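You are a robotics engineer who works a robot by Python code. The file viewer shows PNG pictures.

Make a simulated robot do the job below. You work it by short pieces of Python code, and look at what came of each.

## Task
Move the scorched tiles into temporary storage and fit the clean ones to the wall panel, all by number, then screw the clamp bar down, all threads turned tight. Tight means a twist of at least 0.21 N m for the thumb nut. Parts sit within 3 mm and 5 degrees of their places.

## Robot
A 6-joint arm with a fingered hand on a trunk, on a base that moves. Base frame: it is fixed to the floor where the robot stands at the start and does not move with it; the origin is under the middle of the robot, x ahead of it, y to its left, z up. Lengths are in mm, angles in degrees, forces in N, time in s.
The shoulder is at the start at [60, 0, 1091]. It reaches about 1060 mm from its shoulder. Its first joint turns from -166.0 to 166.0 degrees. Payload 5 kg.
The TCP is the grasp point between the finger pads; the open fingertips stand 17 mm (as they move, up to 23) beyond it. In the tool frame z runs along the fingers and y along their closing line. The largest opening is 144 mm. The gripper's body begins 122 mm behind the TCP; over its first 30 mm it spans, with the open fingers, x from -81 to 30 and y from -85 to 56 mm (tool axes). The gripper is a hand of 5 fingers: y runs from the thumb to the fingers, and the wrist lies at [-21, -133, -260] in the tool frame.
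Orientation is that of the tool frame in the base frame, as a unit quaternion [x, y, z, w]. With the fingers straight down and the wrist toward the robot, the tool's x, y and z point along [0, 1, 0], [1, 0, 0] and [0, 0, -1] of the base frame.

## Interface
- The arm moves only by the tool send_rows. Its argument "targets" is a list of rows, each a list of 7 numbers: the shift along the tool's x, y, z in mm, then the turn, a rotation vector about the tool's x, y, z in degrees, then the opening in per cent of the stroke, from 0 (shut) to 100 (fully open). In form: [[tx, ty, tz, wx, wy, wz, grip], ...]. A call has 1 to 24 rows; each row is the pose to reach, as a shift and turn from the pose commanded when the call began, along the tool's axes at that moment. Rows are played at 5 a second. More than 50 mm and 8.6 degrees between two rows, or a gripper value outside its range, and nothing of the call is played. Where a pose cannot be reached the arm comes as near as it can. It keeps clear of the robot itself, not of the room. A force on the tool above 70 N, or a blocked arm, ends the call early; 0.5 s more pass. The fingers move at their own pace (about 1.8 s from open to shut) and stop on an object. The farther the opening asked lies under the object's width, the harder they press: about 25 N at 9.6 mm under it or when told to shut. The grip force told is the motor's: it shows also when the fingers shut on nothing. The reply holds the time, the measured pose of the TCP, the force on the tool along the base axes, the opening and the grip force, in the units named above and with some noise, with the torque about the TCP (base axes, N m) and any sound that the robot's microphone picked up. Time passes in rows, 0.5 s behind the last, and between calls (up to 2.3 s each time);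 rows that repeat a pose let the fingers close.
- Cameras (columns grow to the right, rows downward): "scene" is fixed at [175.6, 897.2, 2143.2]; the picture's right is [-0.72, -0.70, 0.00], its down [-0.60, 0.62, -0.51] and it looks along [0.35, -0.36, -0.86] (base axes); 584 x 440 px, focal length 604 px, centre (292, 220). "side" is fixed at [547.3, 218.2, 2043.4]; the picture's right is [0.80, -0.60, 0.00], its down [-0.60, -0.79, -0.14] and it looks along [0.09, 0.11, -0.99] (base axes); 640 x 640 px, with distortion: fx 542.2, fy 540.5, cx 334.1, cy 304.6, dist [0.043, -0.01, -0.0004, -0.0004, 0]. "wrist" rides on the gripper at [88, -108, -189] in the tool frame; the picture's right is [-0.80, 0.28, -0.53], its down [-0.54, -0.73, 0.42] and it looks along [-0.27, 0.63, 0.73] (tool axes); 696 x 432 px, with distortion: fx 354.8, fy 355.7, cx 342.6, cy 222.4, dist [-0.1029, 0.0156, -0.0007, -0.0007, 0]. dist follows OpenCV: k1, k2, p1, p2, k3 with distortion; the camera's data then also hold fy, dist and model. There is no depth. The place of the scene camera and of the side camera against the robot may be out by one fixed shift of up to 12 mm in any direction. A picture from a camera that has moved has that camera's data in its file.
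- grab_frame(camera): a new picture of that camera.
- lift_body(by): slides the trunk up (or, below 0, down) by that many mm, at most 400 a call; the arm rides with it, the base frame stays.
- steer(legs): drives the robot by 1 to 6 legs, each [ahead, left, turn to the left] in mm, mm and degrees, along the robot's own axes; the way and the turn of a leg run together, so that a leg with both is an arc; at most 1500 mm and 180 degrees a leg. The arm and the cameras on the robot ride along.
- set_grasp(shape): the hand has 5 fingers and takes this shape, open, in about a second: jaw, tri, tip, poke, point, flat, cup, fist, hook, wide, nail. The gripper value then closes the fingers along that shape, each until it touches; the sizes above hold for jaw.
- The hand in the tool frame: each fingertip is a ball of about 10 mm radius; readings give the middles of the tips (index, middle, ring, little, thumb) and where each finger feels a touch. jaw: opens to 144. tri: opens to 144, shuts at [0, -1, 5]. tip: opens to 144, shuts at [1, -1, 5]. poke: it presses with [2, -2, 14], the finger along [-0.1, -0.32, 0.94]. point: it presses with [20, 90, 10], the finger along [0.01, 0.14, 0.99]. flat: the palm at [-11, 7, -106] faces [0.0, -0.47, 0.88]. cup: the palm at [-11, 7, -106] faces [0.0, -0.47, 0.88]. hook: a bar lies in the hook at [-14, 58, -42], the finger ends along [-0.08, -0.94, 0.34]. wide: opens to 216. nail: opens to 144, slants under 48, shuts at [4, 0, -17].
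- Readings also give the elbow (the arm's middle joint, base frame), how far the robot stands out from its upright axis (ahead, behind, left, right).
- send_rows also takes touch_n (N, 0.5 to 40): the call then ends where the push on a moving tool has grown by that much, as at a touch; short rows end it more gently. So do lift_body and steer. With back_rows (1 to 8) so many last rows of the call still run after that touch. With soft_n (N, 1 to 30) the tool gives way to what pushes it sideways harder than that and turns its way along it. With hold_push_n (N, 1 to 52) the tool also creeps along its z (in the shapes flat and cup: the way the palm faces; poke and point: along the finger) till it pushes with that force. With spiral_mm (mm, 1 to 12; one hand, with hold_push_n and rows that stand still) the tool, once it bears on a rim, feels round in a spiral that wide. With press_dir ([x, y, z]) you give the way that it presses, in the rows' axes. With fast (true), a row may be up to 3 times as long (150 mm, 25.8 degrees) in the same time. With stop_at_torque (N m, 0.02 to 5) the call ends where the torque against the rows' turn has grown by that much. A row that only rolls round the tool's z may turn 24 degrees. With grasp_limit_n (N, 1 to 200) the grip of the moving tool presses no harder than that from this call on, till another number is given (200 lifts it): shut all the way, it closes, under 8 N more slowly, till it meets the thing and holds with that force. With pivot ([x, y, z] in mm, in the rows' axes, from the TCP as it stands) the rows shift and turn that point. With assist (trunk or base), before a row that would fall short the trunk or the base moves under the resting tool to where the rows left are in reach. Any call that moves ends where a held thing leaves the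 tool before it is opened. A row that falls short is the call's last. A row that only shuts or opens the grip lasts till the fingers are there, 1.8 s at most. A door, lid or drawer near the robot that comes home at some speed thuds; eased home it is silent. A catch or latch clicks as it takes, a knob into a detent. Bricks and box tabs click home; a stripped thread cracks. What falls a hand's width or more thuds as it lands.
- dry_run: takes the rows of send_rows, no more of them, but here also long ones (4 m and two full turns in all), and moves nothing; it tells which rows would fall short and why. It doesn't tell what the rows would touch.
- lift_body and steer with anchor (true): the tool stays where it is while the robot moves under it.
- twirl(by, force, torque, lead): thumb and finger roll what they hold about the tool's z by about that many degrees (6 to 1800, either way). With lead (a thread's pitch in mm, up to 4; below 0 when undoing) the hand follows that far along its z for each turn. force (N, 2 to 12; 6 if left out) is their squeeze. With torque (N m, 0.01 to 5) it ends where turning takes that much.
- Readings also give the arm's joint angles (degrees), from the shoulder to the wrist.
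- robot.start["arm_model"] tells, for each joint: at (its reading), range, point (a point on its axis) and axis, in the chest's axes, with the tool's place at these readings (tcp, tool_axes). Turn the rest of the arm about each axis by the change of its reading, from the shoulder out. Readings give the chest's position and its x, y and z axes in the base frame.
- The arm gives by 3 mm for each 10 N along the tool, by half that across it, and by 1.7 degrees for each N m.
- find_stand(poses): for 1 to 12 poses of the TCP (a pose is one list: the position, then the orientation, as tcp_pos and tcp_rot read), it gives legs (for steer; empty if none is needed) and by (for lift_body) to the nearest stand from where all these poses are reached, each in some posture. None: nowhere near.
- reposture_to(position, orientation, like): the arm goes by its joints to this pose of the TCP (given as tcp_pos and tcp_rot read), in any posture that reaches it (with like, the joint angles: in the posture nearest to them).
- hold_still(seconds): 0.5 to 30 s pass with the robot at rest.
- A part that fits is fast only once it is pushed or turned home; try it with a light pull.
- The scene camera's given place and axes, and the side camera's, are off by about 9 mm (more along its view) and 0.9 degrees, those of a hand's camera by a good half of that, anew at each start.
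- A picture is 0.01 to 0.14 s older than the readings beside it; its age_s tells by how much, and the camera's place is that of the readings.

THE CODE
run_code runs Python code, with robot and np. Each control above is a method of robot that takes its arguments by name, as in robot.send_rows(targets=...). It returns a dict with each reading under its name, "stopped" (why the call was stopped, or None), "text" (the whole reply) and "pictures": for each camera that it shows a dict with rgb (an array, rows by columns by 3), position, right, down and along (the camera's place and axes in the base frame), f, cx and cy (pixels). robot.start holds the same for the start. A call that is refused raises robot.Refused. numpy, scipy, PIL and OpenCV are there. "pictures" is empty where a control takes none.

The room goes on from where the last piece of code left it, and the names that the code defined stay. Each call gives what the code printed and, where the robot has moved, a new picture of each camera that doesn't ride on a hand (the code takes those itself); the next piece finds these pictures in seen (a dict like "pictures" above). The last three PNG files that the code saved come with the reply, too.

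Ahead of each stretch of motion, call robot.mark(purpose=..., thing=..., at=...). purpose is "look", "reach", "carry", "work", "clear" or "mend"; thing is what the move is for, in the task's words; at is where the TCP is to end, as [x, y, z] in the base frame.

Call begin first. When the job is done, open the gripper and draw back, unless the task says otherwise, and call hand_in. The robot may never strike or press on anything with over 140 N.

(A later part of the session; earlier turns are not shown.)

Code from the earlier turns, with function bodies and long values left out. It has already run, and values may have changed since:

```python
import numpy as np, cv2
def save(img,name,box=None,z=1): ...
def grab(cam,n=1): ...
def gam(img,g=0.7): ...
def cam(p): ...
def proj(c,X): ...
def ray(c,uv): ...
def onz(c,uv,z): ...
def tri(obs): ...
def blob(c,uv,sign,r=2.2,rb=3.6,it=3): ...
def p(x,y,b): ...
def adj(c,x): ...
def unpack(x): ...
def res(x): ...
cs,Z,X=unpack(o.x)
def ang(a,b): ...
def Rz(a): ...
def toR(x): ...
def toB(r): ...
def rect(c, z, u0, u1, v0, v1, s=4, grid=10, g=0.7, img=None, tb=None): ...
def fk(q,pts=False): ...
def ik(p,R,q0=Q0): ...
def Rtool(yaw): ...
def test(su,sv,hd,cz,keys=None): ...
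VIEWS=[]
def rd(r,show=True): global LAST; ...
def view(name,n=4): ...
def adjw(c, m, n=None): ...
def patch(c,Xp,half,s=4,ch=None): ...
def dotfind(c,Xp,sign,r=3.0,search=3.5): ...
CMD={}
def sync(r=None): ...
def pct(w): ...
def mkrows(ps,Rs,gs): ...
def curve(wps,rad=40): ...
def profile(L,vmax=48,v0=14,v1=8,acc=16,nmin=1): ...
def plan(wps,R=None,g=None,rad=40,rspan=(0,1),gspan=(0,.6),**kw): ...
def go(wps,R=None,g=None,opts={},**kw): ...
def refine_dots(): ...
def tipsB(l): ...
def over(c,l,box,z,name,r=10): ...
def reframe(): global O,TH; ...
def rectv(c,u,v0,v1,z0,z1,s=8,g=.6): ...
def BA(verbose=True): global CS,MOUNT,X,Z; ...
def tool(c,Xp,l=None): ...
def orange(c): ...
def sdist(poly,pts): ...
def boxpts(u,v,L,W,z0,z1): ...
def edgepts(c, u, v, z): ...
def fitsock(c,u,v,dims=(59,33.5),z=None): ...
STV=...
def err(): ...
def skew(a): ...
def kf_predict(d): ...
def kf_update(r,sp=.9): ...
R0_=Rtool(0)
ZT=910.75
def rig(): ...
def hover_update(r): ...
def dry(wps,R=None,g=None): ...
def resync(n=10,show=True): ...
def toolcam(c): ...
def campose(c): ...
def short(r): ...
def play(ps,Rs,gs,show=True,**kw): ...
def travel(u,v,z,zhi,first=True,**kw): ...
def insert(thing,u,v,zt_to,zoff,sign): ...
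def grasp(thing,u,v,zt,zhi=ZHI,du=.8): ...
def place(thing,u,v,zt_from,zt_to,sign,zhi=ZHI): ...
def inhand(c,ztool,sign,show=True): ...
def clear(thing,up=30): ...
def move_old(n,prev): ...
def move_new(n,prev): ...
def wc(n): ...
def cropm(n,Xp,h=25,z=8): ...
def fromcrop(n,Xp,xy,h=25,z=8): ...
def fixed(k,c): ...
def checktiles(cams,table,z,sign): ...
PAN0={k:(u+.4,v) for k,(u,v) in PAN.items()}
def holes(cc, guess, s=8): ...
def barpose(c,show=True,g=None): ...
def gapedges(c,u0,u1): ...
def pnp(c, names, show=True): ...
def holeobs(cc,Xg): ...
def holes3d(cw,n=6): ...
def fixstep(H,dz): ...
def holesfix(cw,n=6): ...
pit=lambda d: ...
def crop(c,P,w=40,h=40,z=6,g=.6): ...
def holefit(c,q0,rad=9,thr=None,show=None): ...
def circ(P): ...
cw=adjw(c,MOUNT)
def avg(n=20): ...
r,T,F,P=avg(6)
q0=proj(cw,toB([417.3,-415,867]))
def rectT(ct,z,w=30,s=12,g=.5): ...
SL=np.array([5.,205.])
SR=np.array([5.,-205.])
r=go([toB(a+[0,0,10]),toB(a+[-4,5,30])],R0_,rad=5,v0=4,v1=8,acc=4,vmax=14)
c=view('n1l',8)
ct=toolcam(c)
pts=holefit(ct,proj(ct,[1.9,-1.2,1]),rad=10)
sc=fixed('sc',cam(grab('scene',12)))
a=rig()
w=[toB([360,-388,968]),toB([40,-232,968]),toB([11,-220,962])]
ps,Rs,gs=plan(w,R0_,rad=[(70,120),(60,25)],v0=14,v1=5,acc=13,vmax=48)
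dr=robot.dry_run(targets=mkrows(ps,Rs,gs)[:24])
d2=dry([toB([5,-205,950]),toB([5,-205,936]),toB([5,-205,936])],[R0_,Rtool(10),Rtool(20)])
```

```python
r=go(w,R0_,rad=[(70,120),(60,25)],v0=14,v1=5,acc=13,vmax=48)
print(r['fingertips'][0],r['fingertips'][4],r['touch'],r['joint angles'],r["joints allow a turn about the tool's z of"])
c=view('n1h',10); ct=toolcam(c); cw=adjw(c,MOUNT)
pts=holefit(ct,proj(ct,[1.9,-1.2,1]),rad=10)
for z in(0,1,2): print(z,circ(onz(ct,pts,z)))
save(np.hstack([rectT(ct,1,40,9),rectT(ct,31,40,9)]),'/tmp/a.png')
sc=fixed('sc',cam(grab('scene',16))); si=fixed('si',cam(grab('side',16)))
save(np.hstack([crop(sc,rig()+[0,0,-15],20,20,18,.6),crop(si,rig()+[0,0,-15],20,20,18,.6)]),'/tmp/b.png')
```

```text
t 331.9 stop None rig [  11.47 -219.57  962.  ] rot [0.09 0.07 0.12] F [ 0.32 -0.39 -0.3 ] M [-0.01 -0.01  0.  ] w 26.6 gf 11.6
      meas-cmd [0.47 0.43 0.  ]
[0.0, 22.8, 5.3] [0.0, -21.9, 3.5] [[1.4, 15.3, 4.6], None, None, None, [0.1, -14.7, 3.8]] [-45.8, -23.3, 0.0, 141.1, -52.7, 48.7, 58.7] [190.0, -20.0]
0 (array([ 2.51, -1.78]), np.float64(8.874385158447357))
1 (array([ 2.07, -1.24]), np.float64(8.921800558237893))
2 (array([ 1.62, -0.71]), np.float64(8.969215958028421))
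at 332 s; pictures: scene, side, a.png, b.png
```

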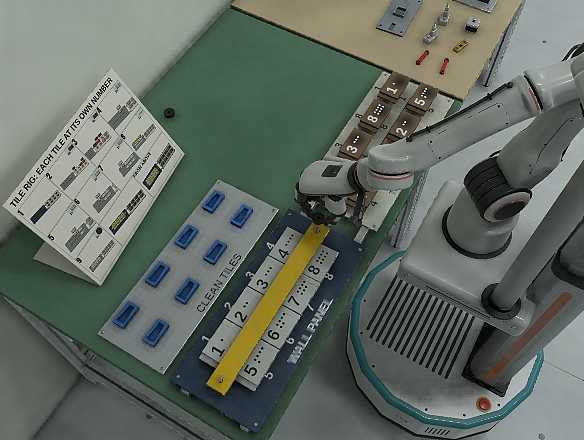

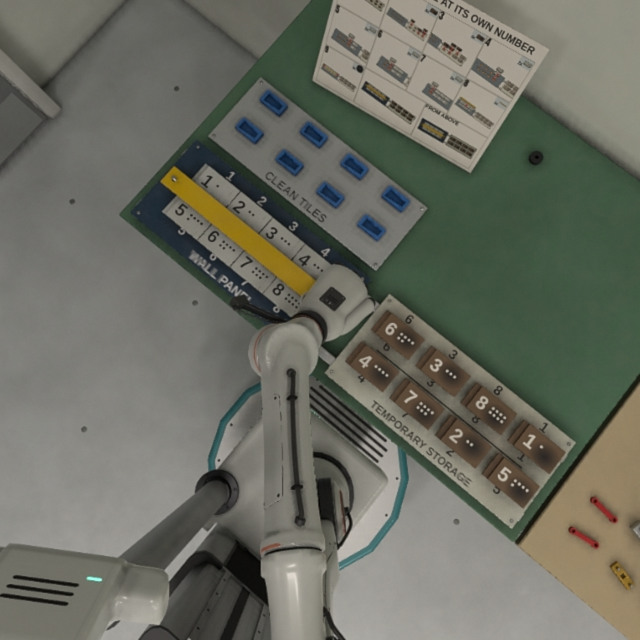

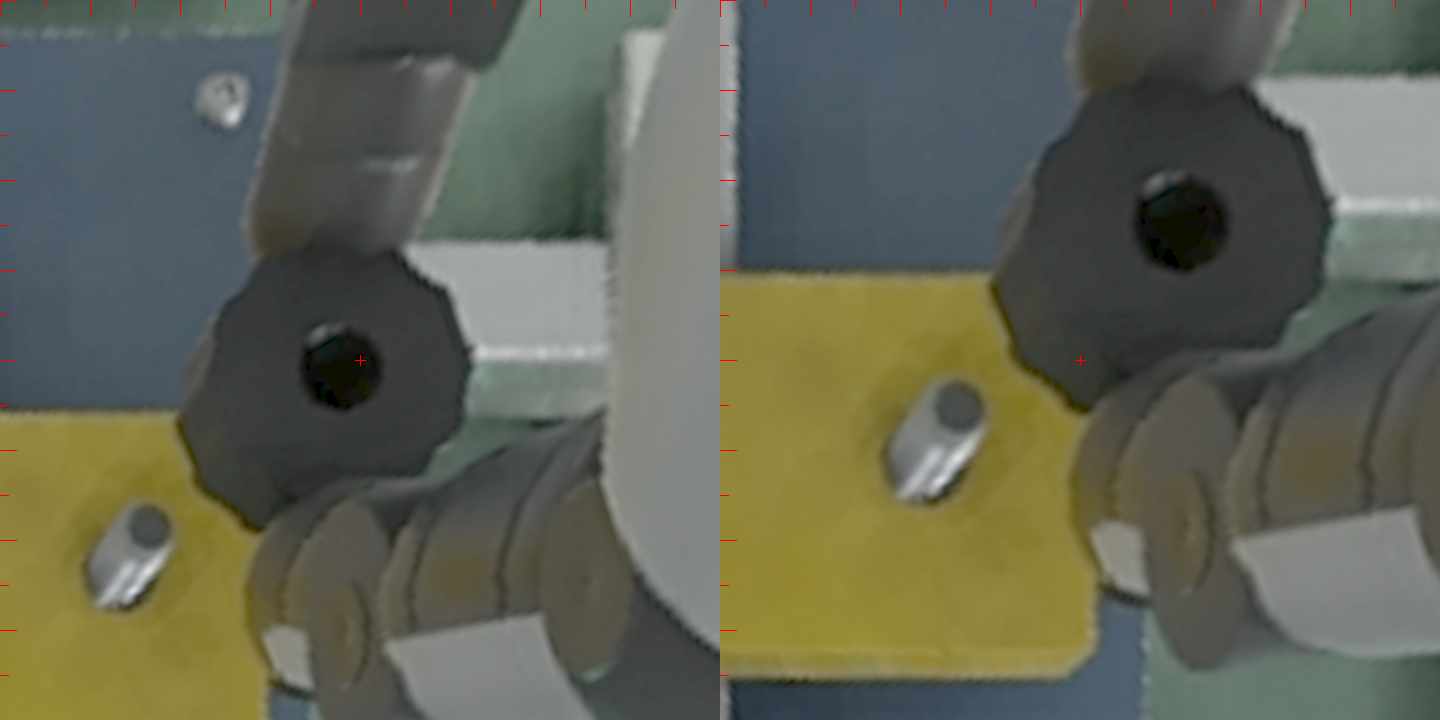

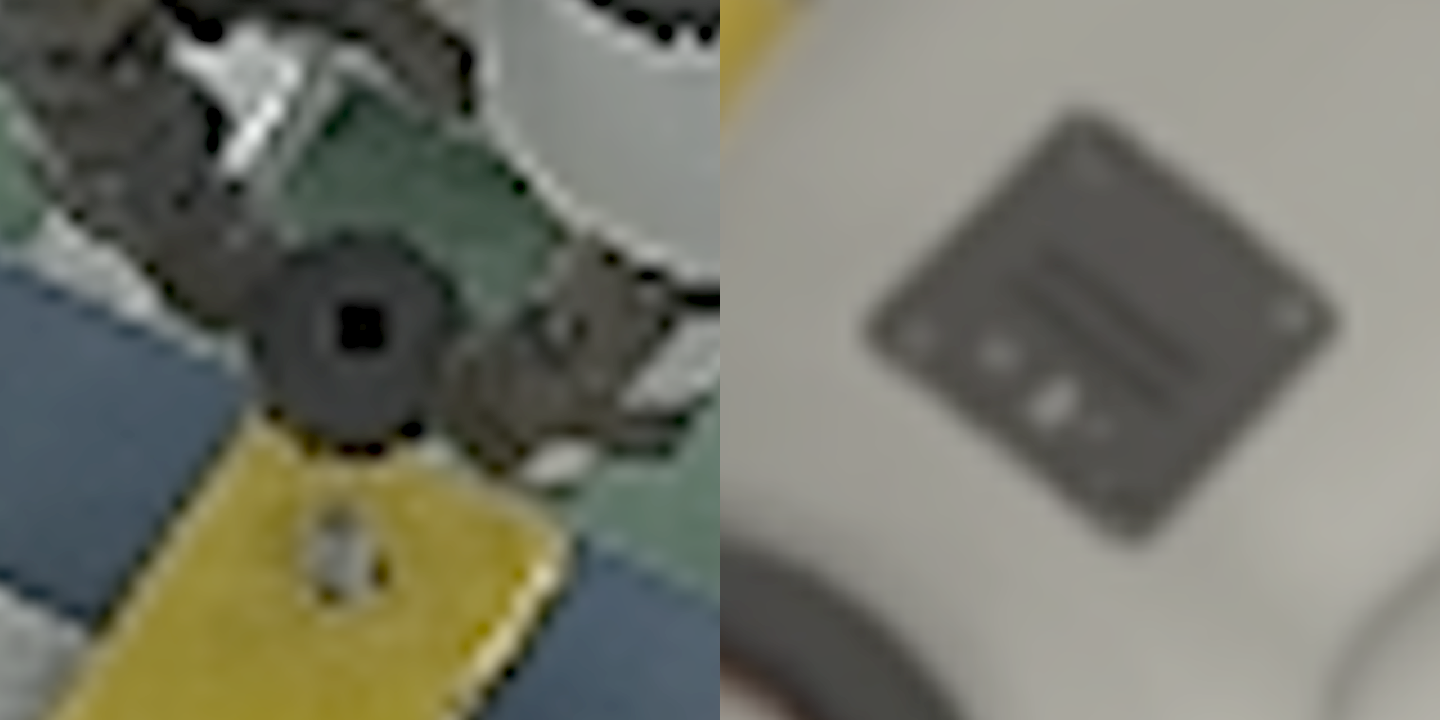

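```python
print(rig())
T1=np.array([11-3.7,-220+11.35])
ps=[[10.2,-217.5,960.5],[8.6,-212.5,957.5],[7.5,-209.3,955],[*T1,952.8],[*T1,951.2]]+[[*T1,z] for z in np.arange(950,940,-1.)]
ps=[toB(x) for x in ps]
r=play(ps,[R0_]*len(ps),[CMD['g']]*len(ps),touch_n=2.5)
print(r['text'])
c=view('n1t',10); ct=toolcam(c); cw=adjw(c,MOUNT)
pts=holefit(ct,proj(ct,[1.9,-1.2,1]),rad=10)
for z in(0,1,2): print(z,circ(onz(ct,pts,z)))
save(np.hstack([rectT(ct,1,40,9),rectT(ct,rig()[2]-920.7,40,9)]),'/tmp/a.png')
```

```text
[  11. -220.  962.]
t 335.6 stop stopped in row 15: the force on the tool changed by as much as was asked; the commanded pose now lies on the row's line, as far along as the tool got rig [   8.   -207.37  942.2 ] rot [0.09 0.07 0.12] F [-2.18  0.34  0.4 ] M [-0.    0.03 -0.01] w 26.8 gf 12.0
   cmd [   7.53 -207.82  942.52] rot [0.   0.11 0.02] was off [0.23 0.83 1.52] meas-cmd [ 0.48  0.45 -0.32] rms 0.35 65
clock: 335.6
tcp_pos: [626.3, 352.2, 942.2]
tcp_rot: [0.615, 0.788, 0.0, -0.001]
contact_force: [-2.2, -0.2, 0.4]
torque: [-0.01, 0.03, -0.01]
grip_width: 26.8
grip_force: 12.0
shape: tip
fingertips: [[0.6, 21.7, 4.8], [-12.0, -3.2, -83.3], [-36.6, -6.3, -92.3], [-51.8, -8.1, -99.6], [0.9, -23.0, 4.4]]
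touch: [[1.1, 14.1, 4.8], -, -, -, [0.7, -15.2, 4.1]]
joint angles: [-47.9, -20.5, 0.0, 142.1, -55.6, 46.9, 65.1]
elbow: [331.4, -30.7, 1381.1]
joints allow a turn about the tool's z of: [180.0, -20.0]
trunk travel left (down, up): [-448.0, 142.0]
robot x, y, heading: [312.2, 31.0, 13.9]
stands out: [444.0, 319.0, 337.0, 319.0]
chest position: [310.6, 34.1, 1038.2]
chest axes: [[0.9703, 0.2417, 0.0001], [-0.2417, 0.9703, -0.0008], [-0.0003, 0.0008, 1.0]]
stopped in row 15: the force on the tool changed by as much as was asked; the commanded pose now lies on the row's line, as far along as the tool got
0 (array([ 2.97, -2.96]), np.float64(8.670739541849104))
1 (array([ 2.53, -2.43]), np.float64(8.71706687320963))
2 (array([ 2.09, -1.9 ]), np.float64(8.763394204570165))
at 336 s; pictures: scene, side, a.png
```

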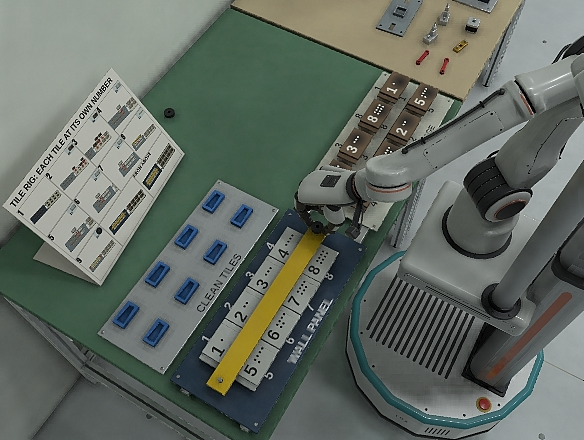

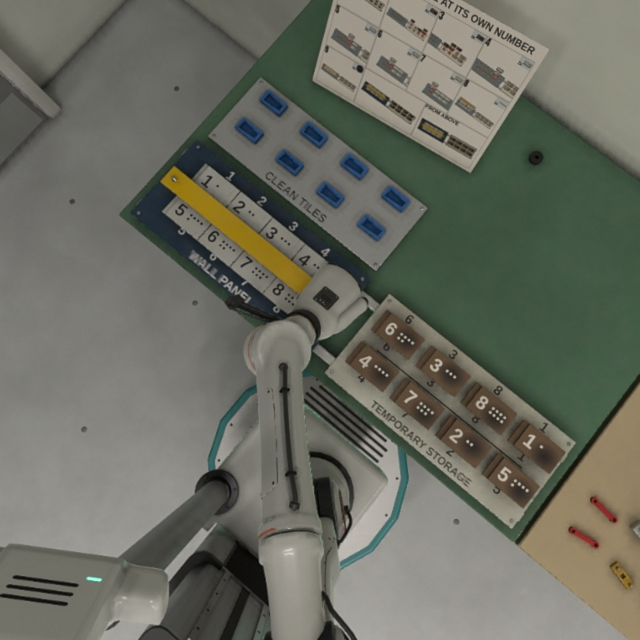

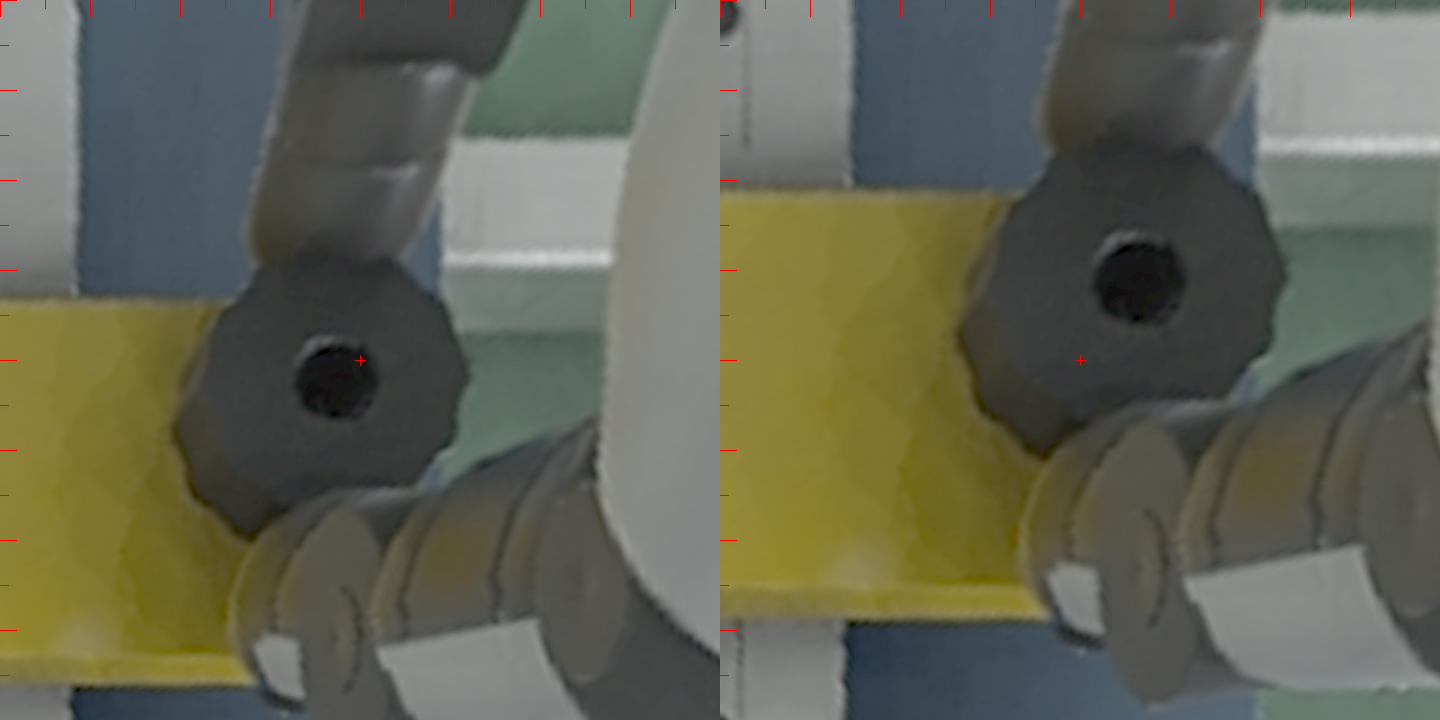

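```python
robot.mark(purpose='work',thing='thumb nut',at=[float(x) for x in toB([6.5,-207.2,937.5])])
a=rig(); T1=a[:2]+[-1.1,.7]
ps=[toB([*T1,a[2]-d]) for d in (0.4,1.1,1.8,2.5,3.2)]
r=play(ps,[R0_]*len(ps),[CMD['g']]*len(ps),touch_n=3)
print(r['fingertips'][0],r['fingertips'][4],r['touch'])
c=view('n1p',10); ct=toolcam(c); cw=adjw(c,MOUNT)
pts=holefit(ct,proj(ct,[1.9,-1.2,1]),rad=10)
for z in(0,1,2): print(z,circ(onz(ct,pts,z)))
save(np.hstack([rectT(ct,1,40,9),rectT(ct,rig()[2]-920.7,40,9)]),'/tmp/a.png')
```

```text
t 337.1 stop stopped in row 5: the force on the tool changed by as much as was asked; the commanded pose now lies on the row's line, as far along as the tool got rig [   6.28 -208.08  941.7 ] rot [0.09 0.07 0.03] F [ 0.34 -1.94  3.3 ] M [-0.01 -0.03  0.  ] w 26.0 gf 12.0
   cmd [   6.31 -207.41  941.81] rot [-0.09 -0.01  0.02] was off [-0.12 -0.29  2.49] meas-cmd [-0.03 -0.67 -0.11] rms 0.4 70
[0.0, 22.3, 4.8] [0.3, -23.3, 3.9] [[1.4, 15.8, 5.7], None, None, None, [0.4, -14.1, 4.1]]
0 (array([ 2.2 , -2.21]), np.float64(8.437958071730302))
1 (array([ 1.75, -1.67]), np.float64(8.483041663240408))
2 (array([ 1.31, -1.14]), np.float64(8.528125254750515))
at 337 s; pictures: scene, side, a.png
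```

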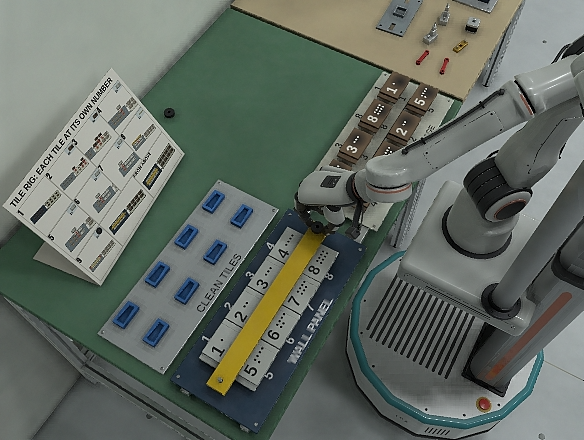

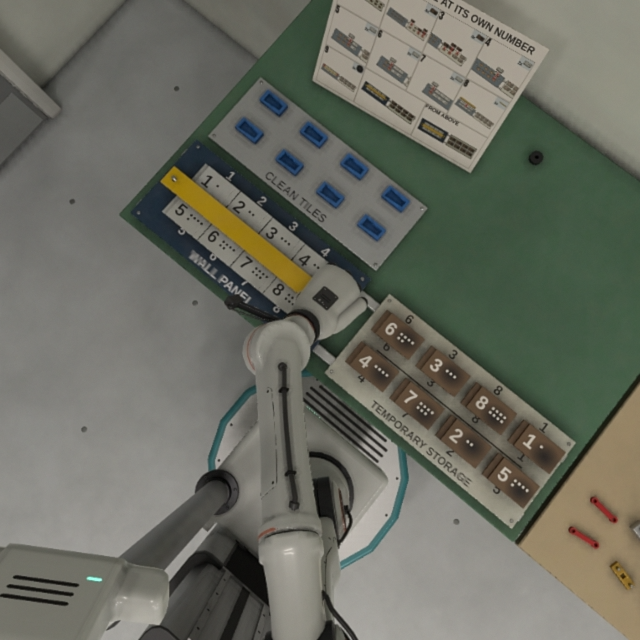

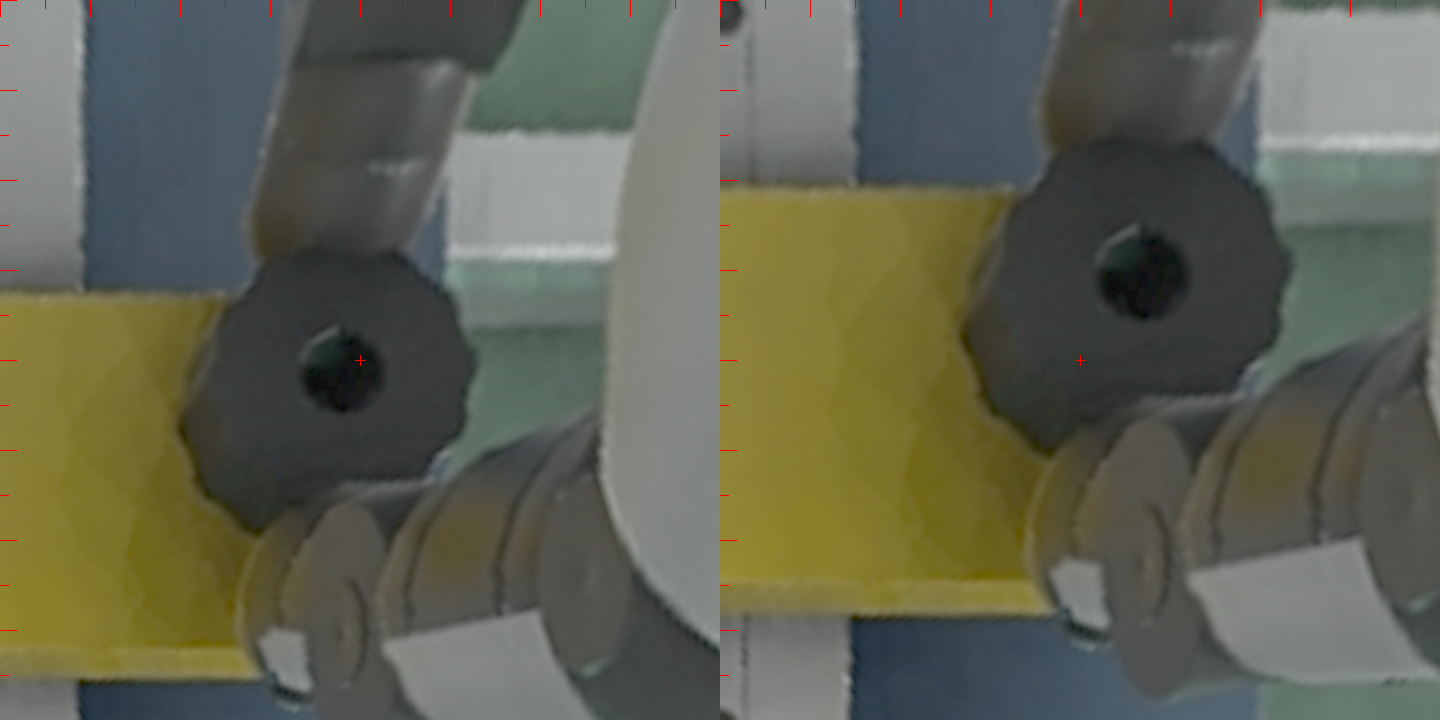

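```python
r=robot.twirl(by=720,force=6,torque=0.3,lead=1.25); rd(r); print(r['text'])
resync(14)
c=view('n1w1',10); ct=toolcam(c); cw=adjw(c,MOUNT)
pts=holefit(ct,proj(ct,[1.9,-1.2,1]),rad=10)
for z in(0,1,2): print(z,circ(onz(ct,pts,z)))
save(np.hstack([rectT(ct,1,40,9),rectT(ct,rig()[2]-920.7,40,9)]),'/tmp/a.png')
```

```text
t 373.1 stop None rig [   5.12 -207.38  939.4 ] rot [0.09 0.07 0.12] F [-0.36  0.61  0.1 ] M [-0.03  0.04 -0.01] w 31.7 gf 0.0
clock: 373.1
tcp_pos: [623.5, 351.5, 939.4]
tcp_rot: [0.615, 0.788, 0.0, -0.001]
contact_force: [-0.5, 0.5, 0.1]
torque: [-0.04, 0.03, -0.01]
grip_width: 31.7
grip_force: 0.0
shape: tip
fingertips: [[9.3, 23.8, 4.9], [-11.8, -4.8, -72.2], [-36.0, -8.0, -84.2], [-51.9, -9.3, -93.2], [-9.9, -24.0, 3.9]]
joint angles: [-48.2, -20.3, 0.0, 142.2, -56.0, 46.8, 65.9]
elbow: [330.3, -27.0, 1383.5]
trunk travel left (down, up): [-448.0, 142.0]
robot x, y, heading: [312.2, 31.0, 13.9]
stands out: [445.0, 319.0, 338.0, 319.0]
chest position: [310.7, 34.1, 1038.2]
chest axes: [[0.9704, 0.2417, 0.0], [-0.2417, 0.9703, -0.0008], [-0.0002, 0.0008, 1.0]]
fingers rolled: 720.0
strokes: 18
   cmd [   6.31 -207.25  939.26] rot [0.05 0.08 0.03] was off [-0.    0.15 -2.55] meas-cmd [-1.19 -0.13  0.14] rms 0.54 65
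0 (array([ 2.07, -2.54]), np.float64(7.9657877855049435))
1 (array([ 1.63, -2.01]), np.float64(8.00834859459229))
2 (array([ 1.18, -1.48]), np.float64(8.050909403679634))
at 373 s; pictures: scene, side, a.png
```

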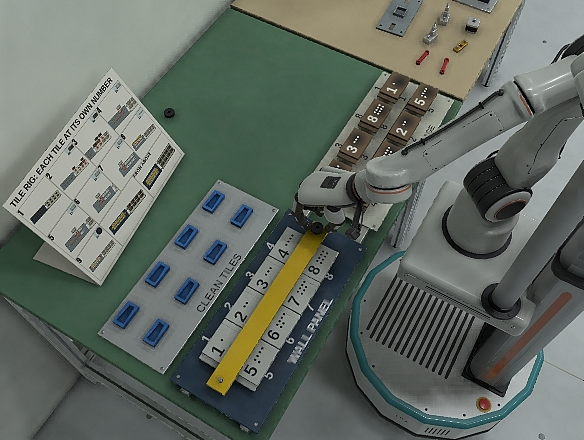

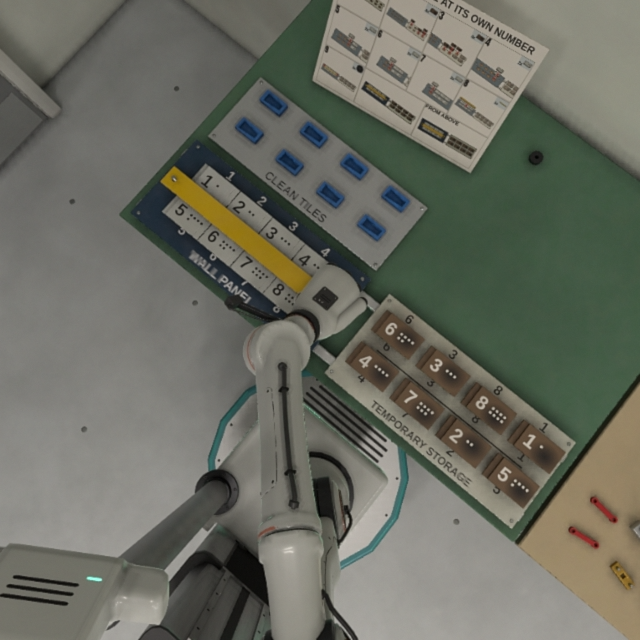

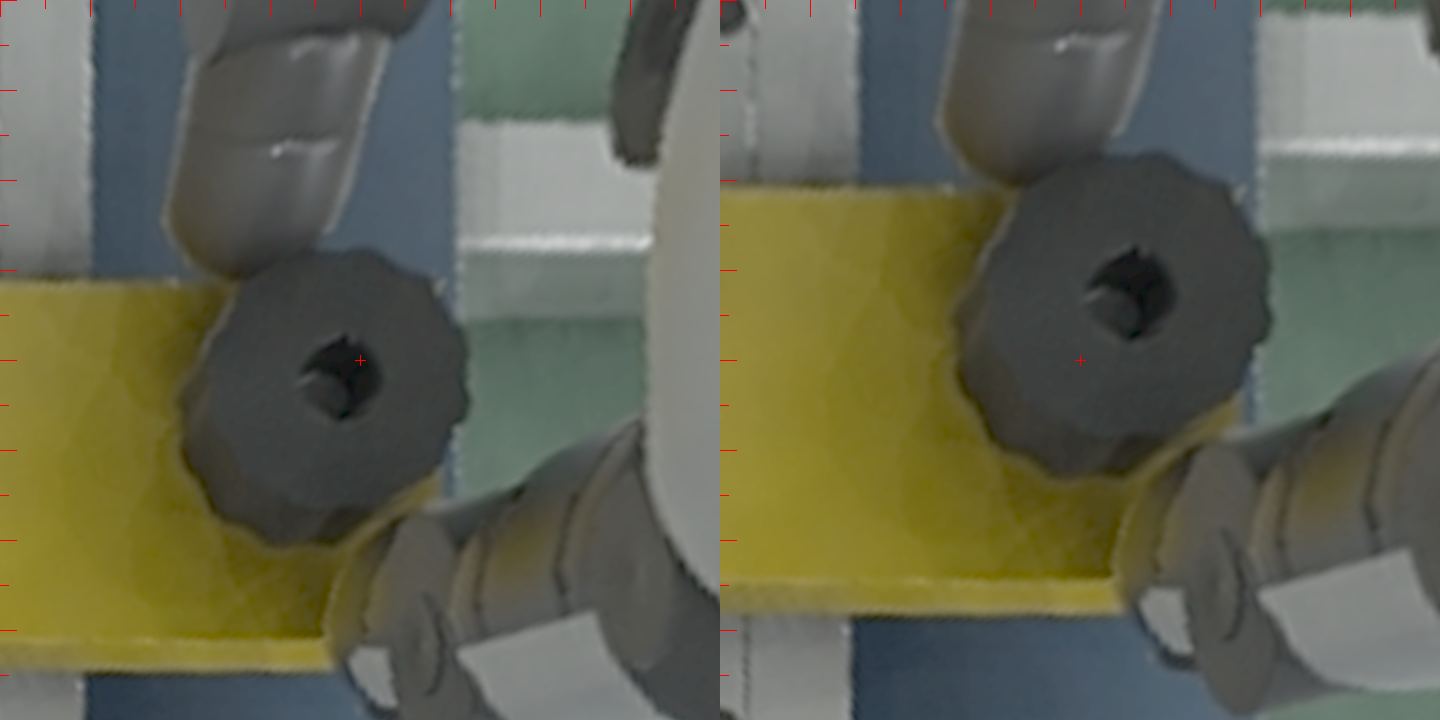

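```python
r=robot.twirl(by=1080,force=6,torque=0.3,lead=1.25); rd(r); print(r['text'])
resync(14)
c=view('n1w2',10); ct=toolcam(c); cw=adjw(c,MOUNT)
pts=holefit(ct,proj(ct,[1.9,-1.2,1]),rad=10)
for z in(0,1,2): print(z,circ(onz(ct,pts,z)))
save(np.hstack([rectT(ct,1,40,9),rectT(ct,rig()[2]-920.7,40,9)]),'/tmp/a.png')
```

```text
t 445.3 stop None rig [  14.84 -193.1   938.1 ] rot [  1.23   0.74 178.39] F [ 0.32 -0.39 -0.6 ] M [ 0.   -0.03 -0.04] w 56.6 gf 0.1
clock: 445.3
tcp_pos: [629.5, 367.7, 938.1]
tcp_rot: [0.779, -0.627, -0.001, 0.008]
contact_force: [0.4, -0.3, -0.6]
mean force: [0.64, 0.63, -0.15]
torque: [0.01, -0.03, -0.04]
grip_width: 56.6
grip_force: 0.1
shape: tip
fingertips: [[0.2, 39.1, 5.6], [-12.5, -6.3, -67.3], [-34.8, -9.7, -78.1], [-51.0, -11.0, -86.5], [-1.2, -40.6, 4.1]]
joint angles: [-29.7, 20.0, 0.0, 98.3, -20.8, 116.7, 168.5]
elbow: [481.3, 158.5, 1357.6]
trunk travel left (down, up): [-448.0, 142.0]
robot x, y, heading: [312.2, 31.0, 13.9]
stands out: [593.0, 319.0, 339.0, 319.0]
chest position: [310.5, 35.4, 1039.6]
chest axes: [[0.9704, 0.2417, -0.0008], [-0.2417, 0.9704, -0.0012], [0.0005, 0.0013, 1.0]]
fingers rolled: 653.0
strokes: 15
   cmd [  14.85 -192.84  938.43] rot [  1.6    0.79 178.27] was off [ 8.55 14.41 -0.83] meas-cmd [-0.01 -0.26 -0.33] rms 0.53 60
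0 (array([ 4.28, -1.41]), np.float64(12.693310478349812))
1 (array([ 3.84, -0.87]), np.float64(12.761130206731032))
2 (array([ 3.41, -0.33]), np.float64(12.828949935112272))
at 445 s; pictures: scene, side, a.png
```

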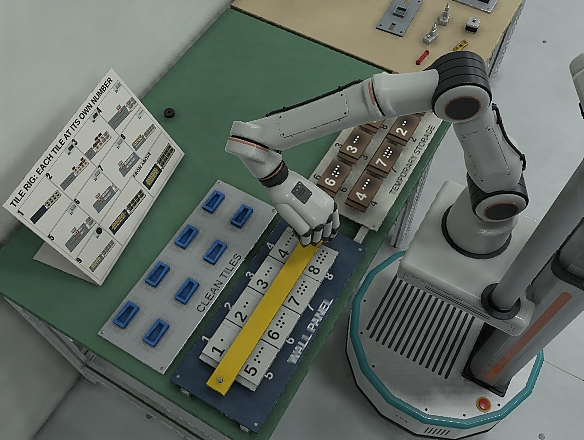

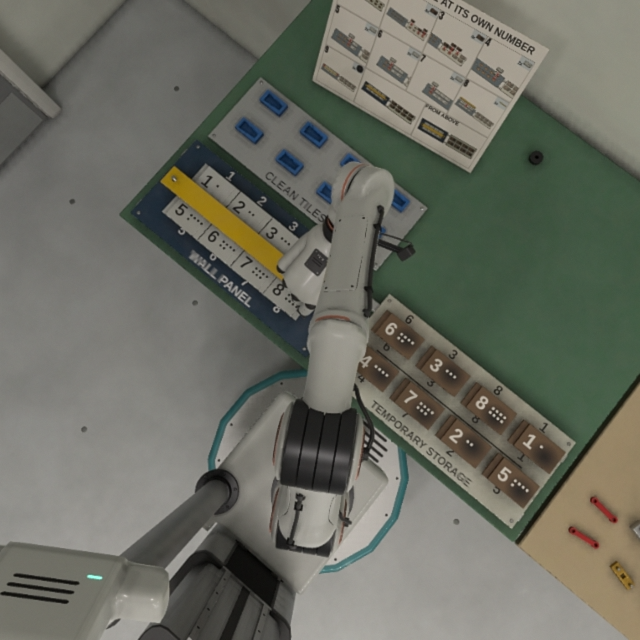

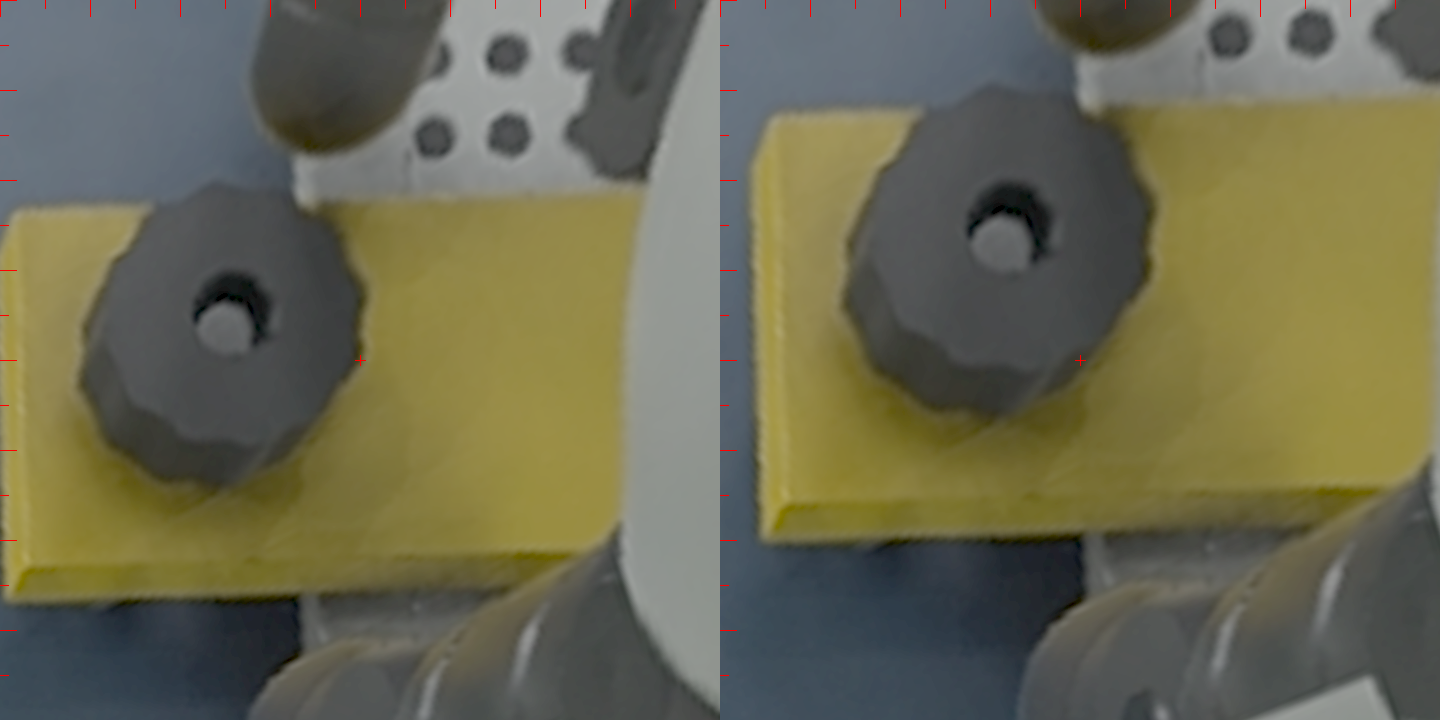

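```python
print({k:v for k,v in r.items() if k not in('pictures','text')})
save(gam(c['img'],.7),'/tmp/a.png',z=2)
sc=fixed('sc',cam(grab('scene',12))); si=fixed('si',cam(grab('side',12)))
save(np.vstack([rect(sc,911,-110,110,-260,260,s=2.6),rect(si,911,-110,110,-260,260,s=2.6)]),'/tmp/b.png')
```

```text
{'stopped': None, 'clock': 445.3, 'tcp_pos': [629.5, 367.7, 938.1], 'tcp_rot': [0.779, -0.627, -0.001, 0.008], 'contact_force': [0.4, -0.3, -0.6], 'mean force': [0.64, 0.63, -0.15], 'torque': [0.01, -0.03, -0.04], 'grip_width': 56.6, 'grip_force': 0.1, 'shape': 'tip', 'fingertips': [[0.2, 39.1, 5.6], [-12.5, -6.3, -67.3], [-34.8, -9.7, -78.1], [-51.0, -11.0, -86.5], [-1.2, -40.6, 4.1]], 'joint angles': [-29.7, 20.0, 0.0, 98.3, -20.8, 116.7, 168.5], 'elbow': [481.3, 158.5, 1357.6], 'trunk travel left (down, up)': [-448.0, 142.0], 'robot x, y, heading': [312.2, 31.0, 13.9], 'stands out': [593.0, 319.0, 339.0, 319.0], 'chest position': [310.5, 35.4, 1039.6], 'chest axes': [[0.9704, 0.2417, -0.0008], [-0.2417, 0.9704, -0.0012], [0.0005, 0.0013, 1.0]], 'fingers rolled': 653.0, 'strokes': 15}
at 445 s; pictures: a.png, b.png
```

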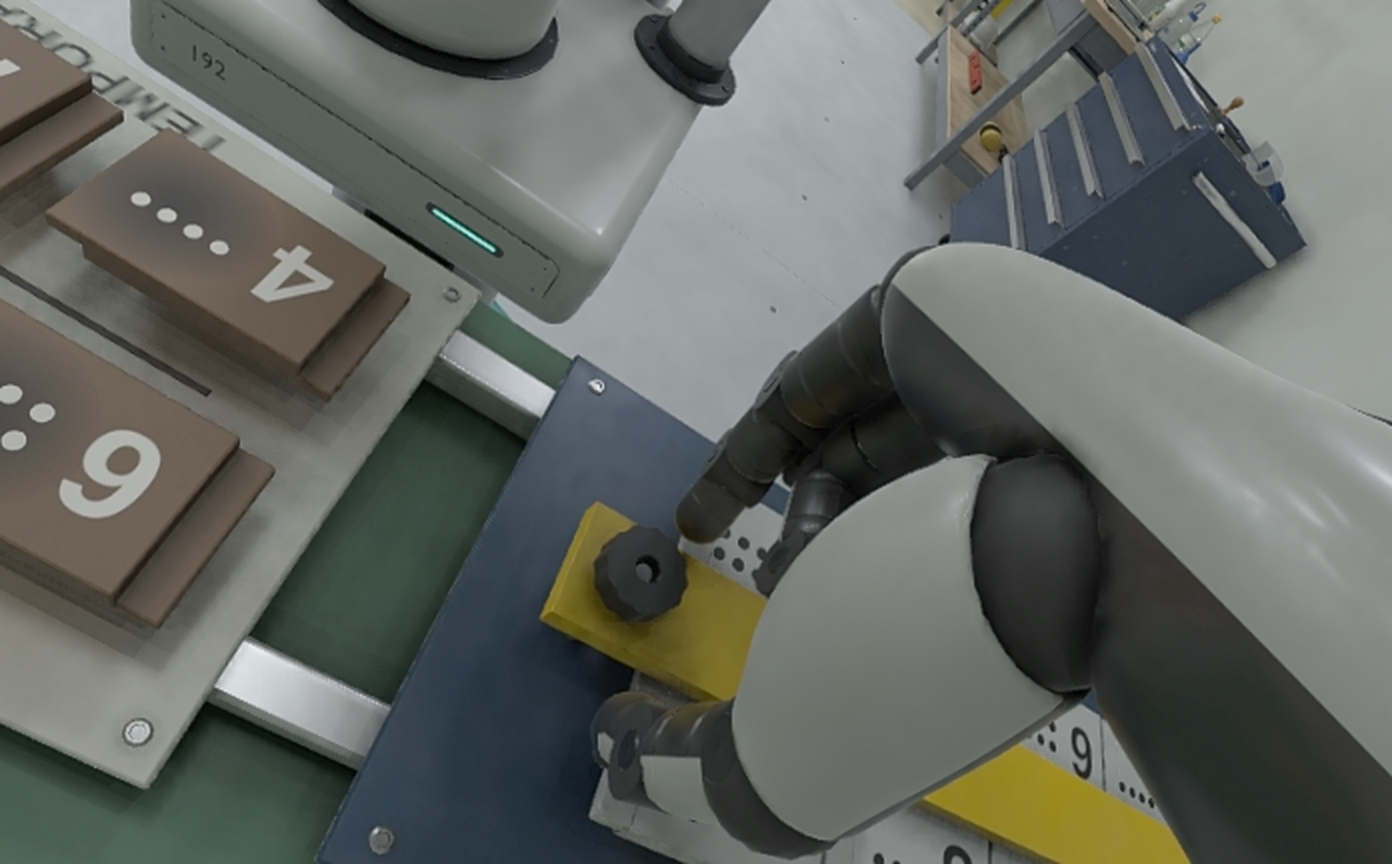

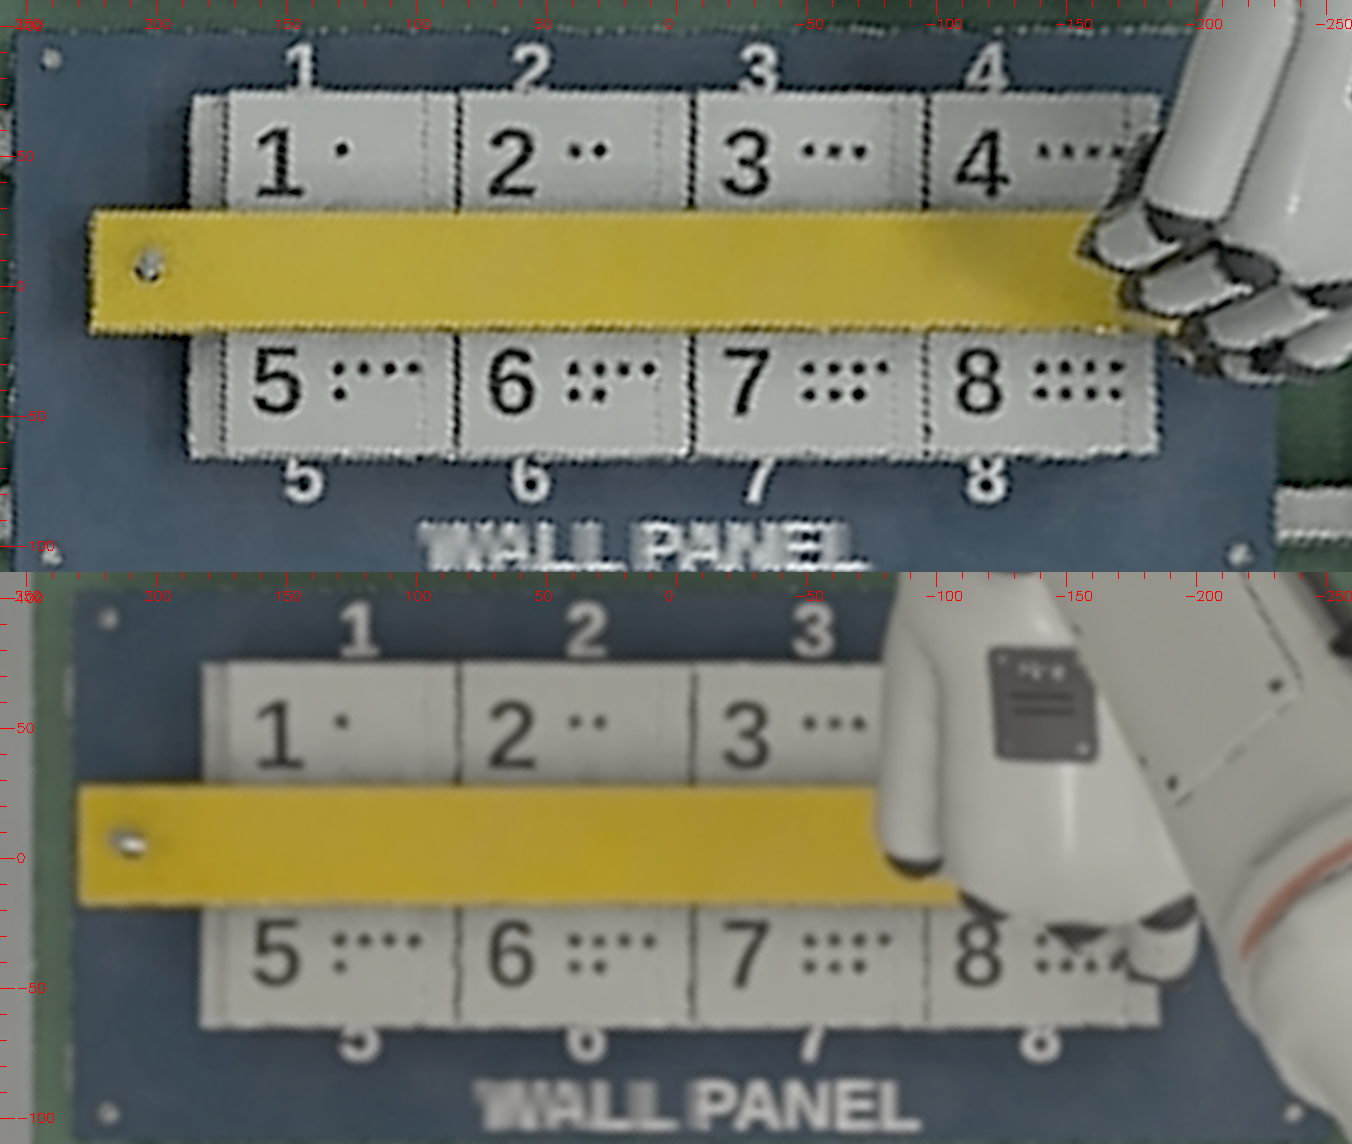

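```python
print(PAN0,STV,ZT)
print('pose',toR(campose(c)[0]),rig())
for k in('pBR','pTR','sBL','sTL'): print(k,proj(cw,X[k])*2)
save(np.hstack([rect(cw,935,-25,35,-240,-180,s=12,g=.55),rect(cw,920.7,-25,35,-240,-180,s=12,g=.55)]),'/tmp/a.png')
ch=adjw([v for v in VIEWS if v['name']=='n1h'][0],MOUNT)
save(np.hstack([rect(ch,932,-25,35,-240,-180,s=12,g=.55),rect(ch,920.7,-25,35,-240,-180,s=12,g=.55)]),'/tmp/b.png')
```

```text
{1: (47.5, 134.8), 2: (47.5, 44.9), 3: (47.5, -44.9), 4: (47.5, -134.8), 5: (-37.5, 134.8), 6: (-37.5, 44.9), 7: (-37.5, -44.9), 8: (-37.5, -134.8)} {6: (47.5, -368), 3: (47.5, -486), 8: (47.5, -604), 1: (47.5, -722), 4: (-37.5, -368), 7: (-37.5, -486), 2: (-37.5, -604), 5: (-37.5, -722)} 910.75
pose [  14.8  -191.26  938.55] [  14.85 -192.84  938.43]
pBR [598.28 381.6 ]
pTR [388.23 826.5 ]
sBL [453.64 290.  ]
sTL [149.05 720.25]
at 445 s; pictures: a.png, b.png
```

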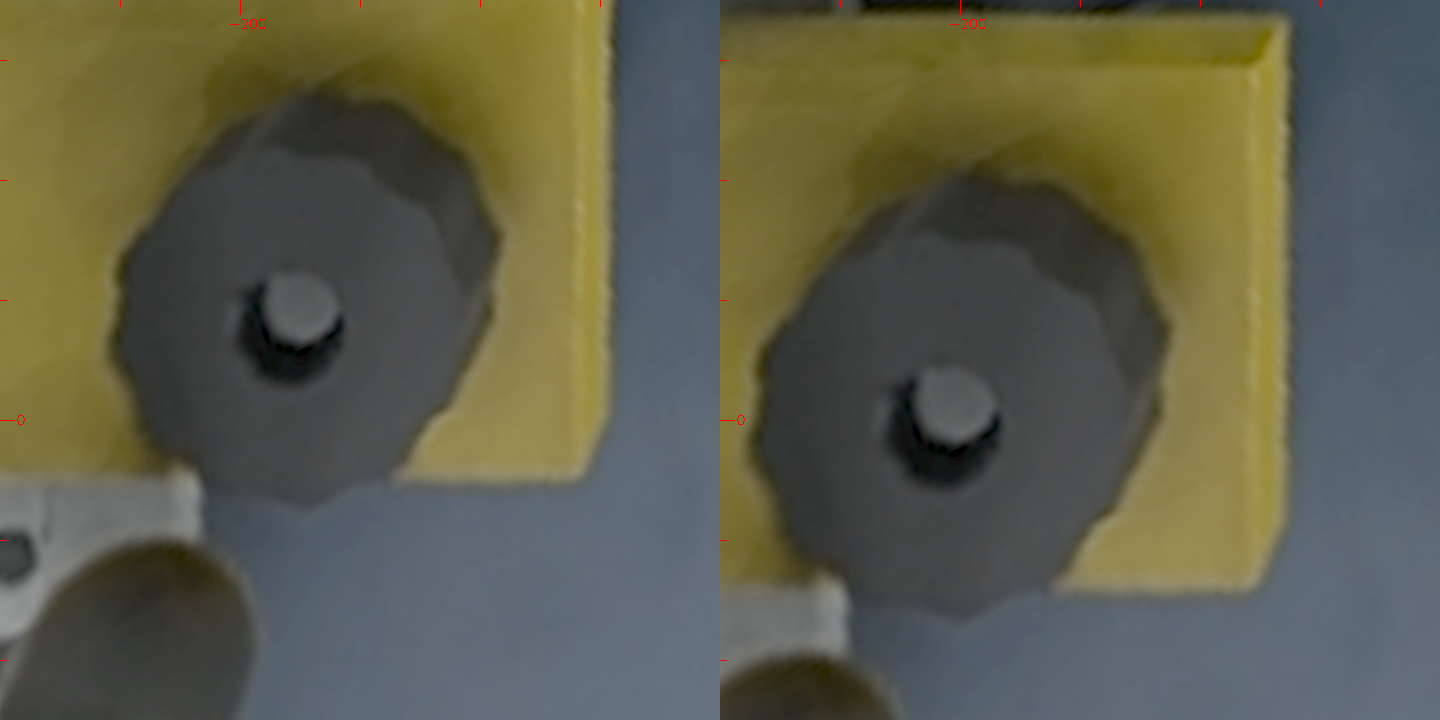

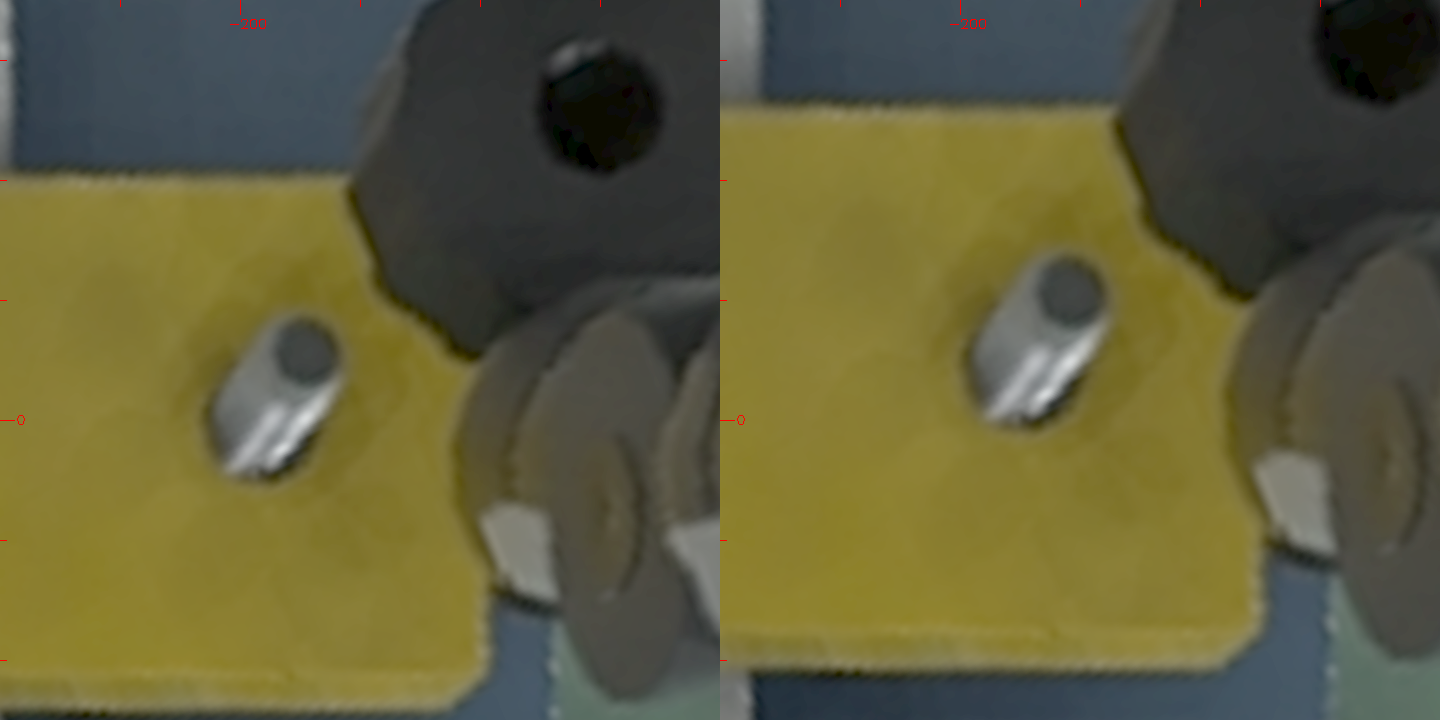

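```python
robot.mark(purpose='mend',thing='thumb nut',at=[float(x) for x in toB([6.3,-207.1,937])])
a=rig(); R_=CMD['R']
yaws=[-174,-166,-158,-143,-127,-111,-95,-79,-63,-47,-31,-16,-4,4,10,14,15]
C_=np.array([6.3,-207.1])
pos=[[*(a[:2]+(C_-a[:2])*f),z] for f,z in((.3,940.5),(.75,942),(1,942.5))]+[[*C_,942.5]]*10+[[*C_,z] for z in(941.3,939.3,937.6,937)]
ps=[toB(x) for x in pos]; Rs=[Rtool(y) for y in yaws]; gs=[CMD['g']]*13+[pct(x) for x in(52,47,43,42)]
rows=mkrows(ps,Rs,gs)
for q in rows:
    v=np.array(q[3:6])
    if v[2]>0: n=np.linalg.norm(v); q[3:6]=list(map(float,-v/n*(360-n)))
print(np.round(rows,1))
dr=robot.dry_run(targets=rows); print(dr['text'])
```

```text
[[   4.4    2.5   -2.     1.1   -0.5   -7.7    9.8]
 [  10.9    6.2   -3.4    1.1   -0.4  -15.7    9.8]
 [  14.5    8.2   -3.8    1.1   -0.3  -23.7    9.8]
 [  14.5    8.2   -3.8    1.2   -0.2  -38.7    9.8]
 [  14.5    8.2   -3.8    1.2    0.   -54.7    9.8]
 [  14.5    8.2   -3.8    1.2    0.2  -70.7    9.8]
 [  14.5    8.2   -3.8    1.2    0.4  -86.7    9.8]
 [  14.5    8.2   -3.8    1.2    0.5 -102.7    9.8]
 [  14.5    8.2   -3.8    1.2    0.7 -118.7    9.8]
 [  14.5    8.2   -3.8    1.1    0.9 -134.7    9.8]
 [  14.5    8.2   -3.8    1.     1.2 -150.7    9.8]
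 [  14.5    8.2   -3.8    0.9    1.4 -165.7    9.8]
 [  14.5    8.2   -3.8    0.8    1.6 -177.7    9.8]
 [  14.5    8.2   -2.6    0.8    1.7 -185.7   36.4]
 [  14.5    8.1   -0.6    0.7    1.8 -191.7   32.9]
 [  14.5    8.1    1.1    0.7    1.9 -195.7   30.1]
 [  14.5    8.1    1.7    0.6    1.9 -196.7   29.4]]
every row is in reach
fingertips at the last pose, as now bent (base frame): [[659.0, 371.0, 931.0], [626.0, 338.0, 1004.0], [633.0, 317.0, 1015.0], [640.0, 302.0, 1024.0], [590.0, 333.0, 933.0]]
at 445 s; pictures: scene, side
```

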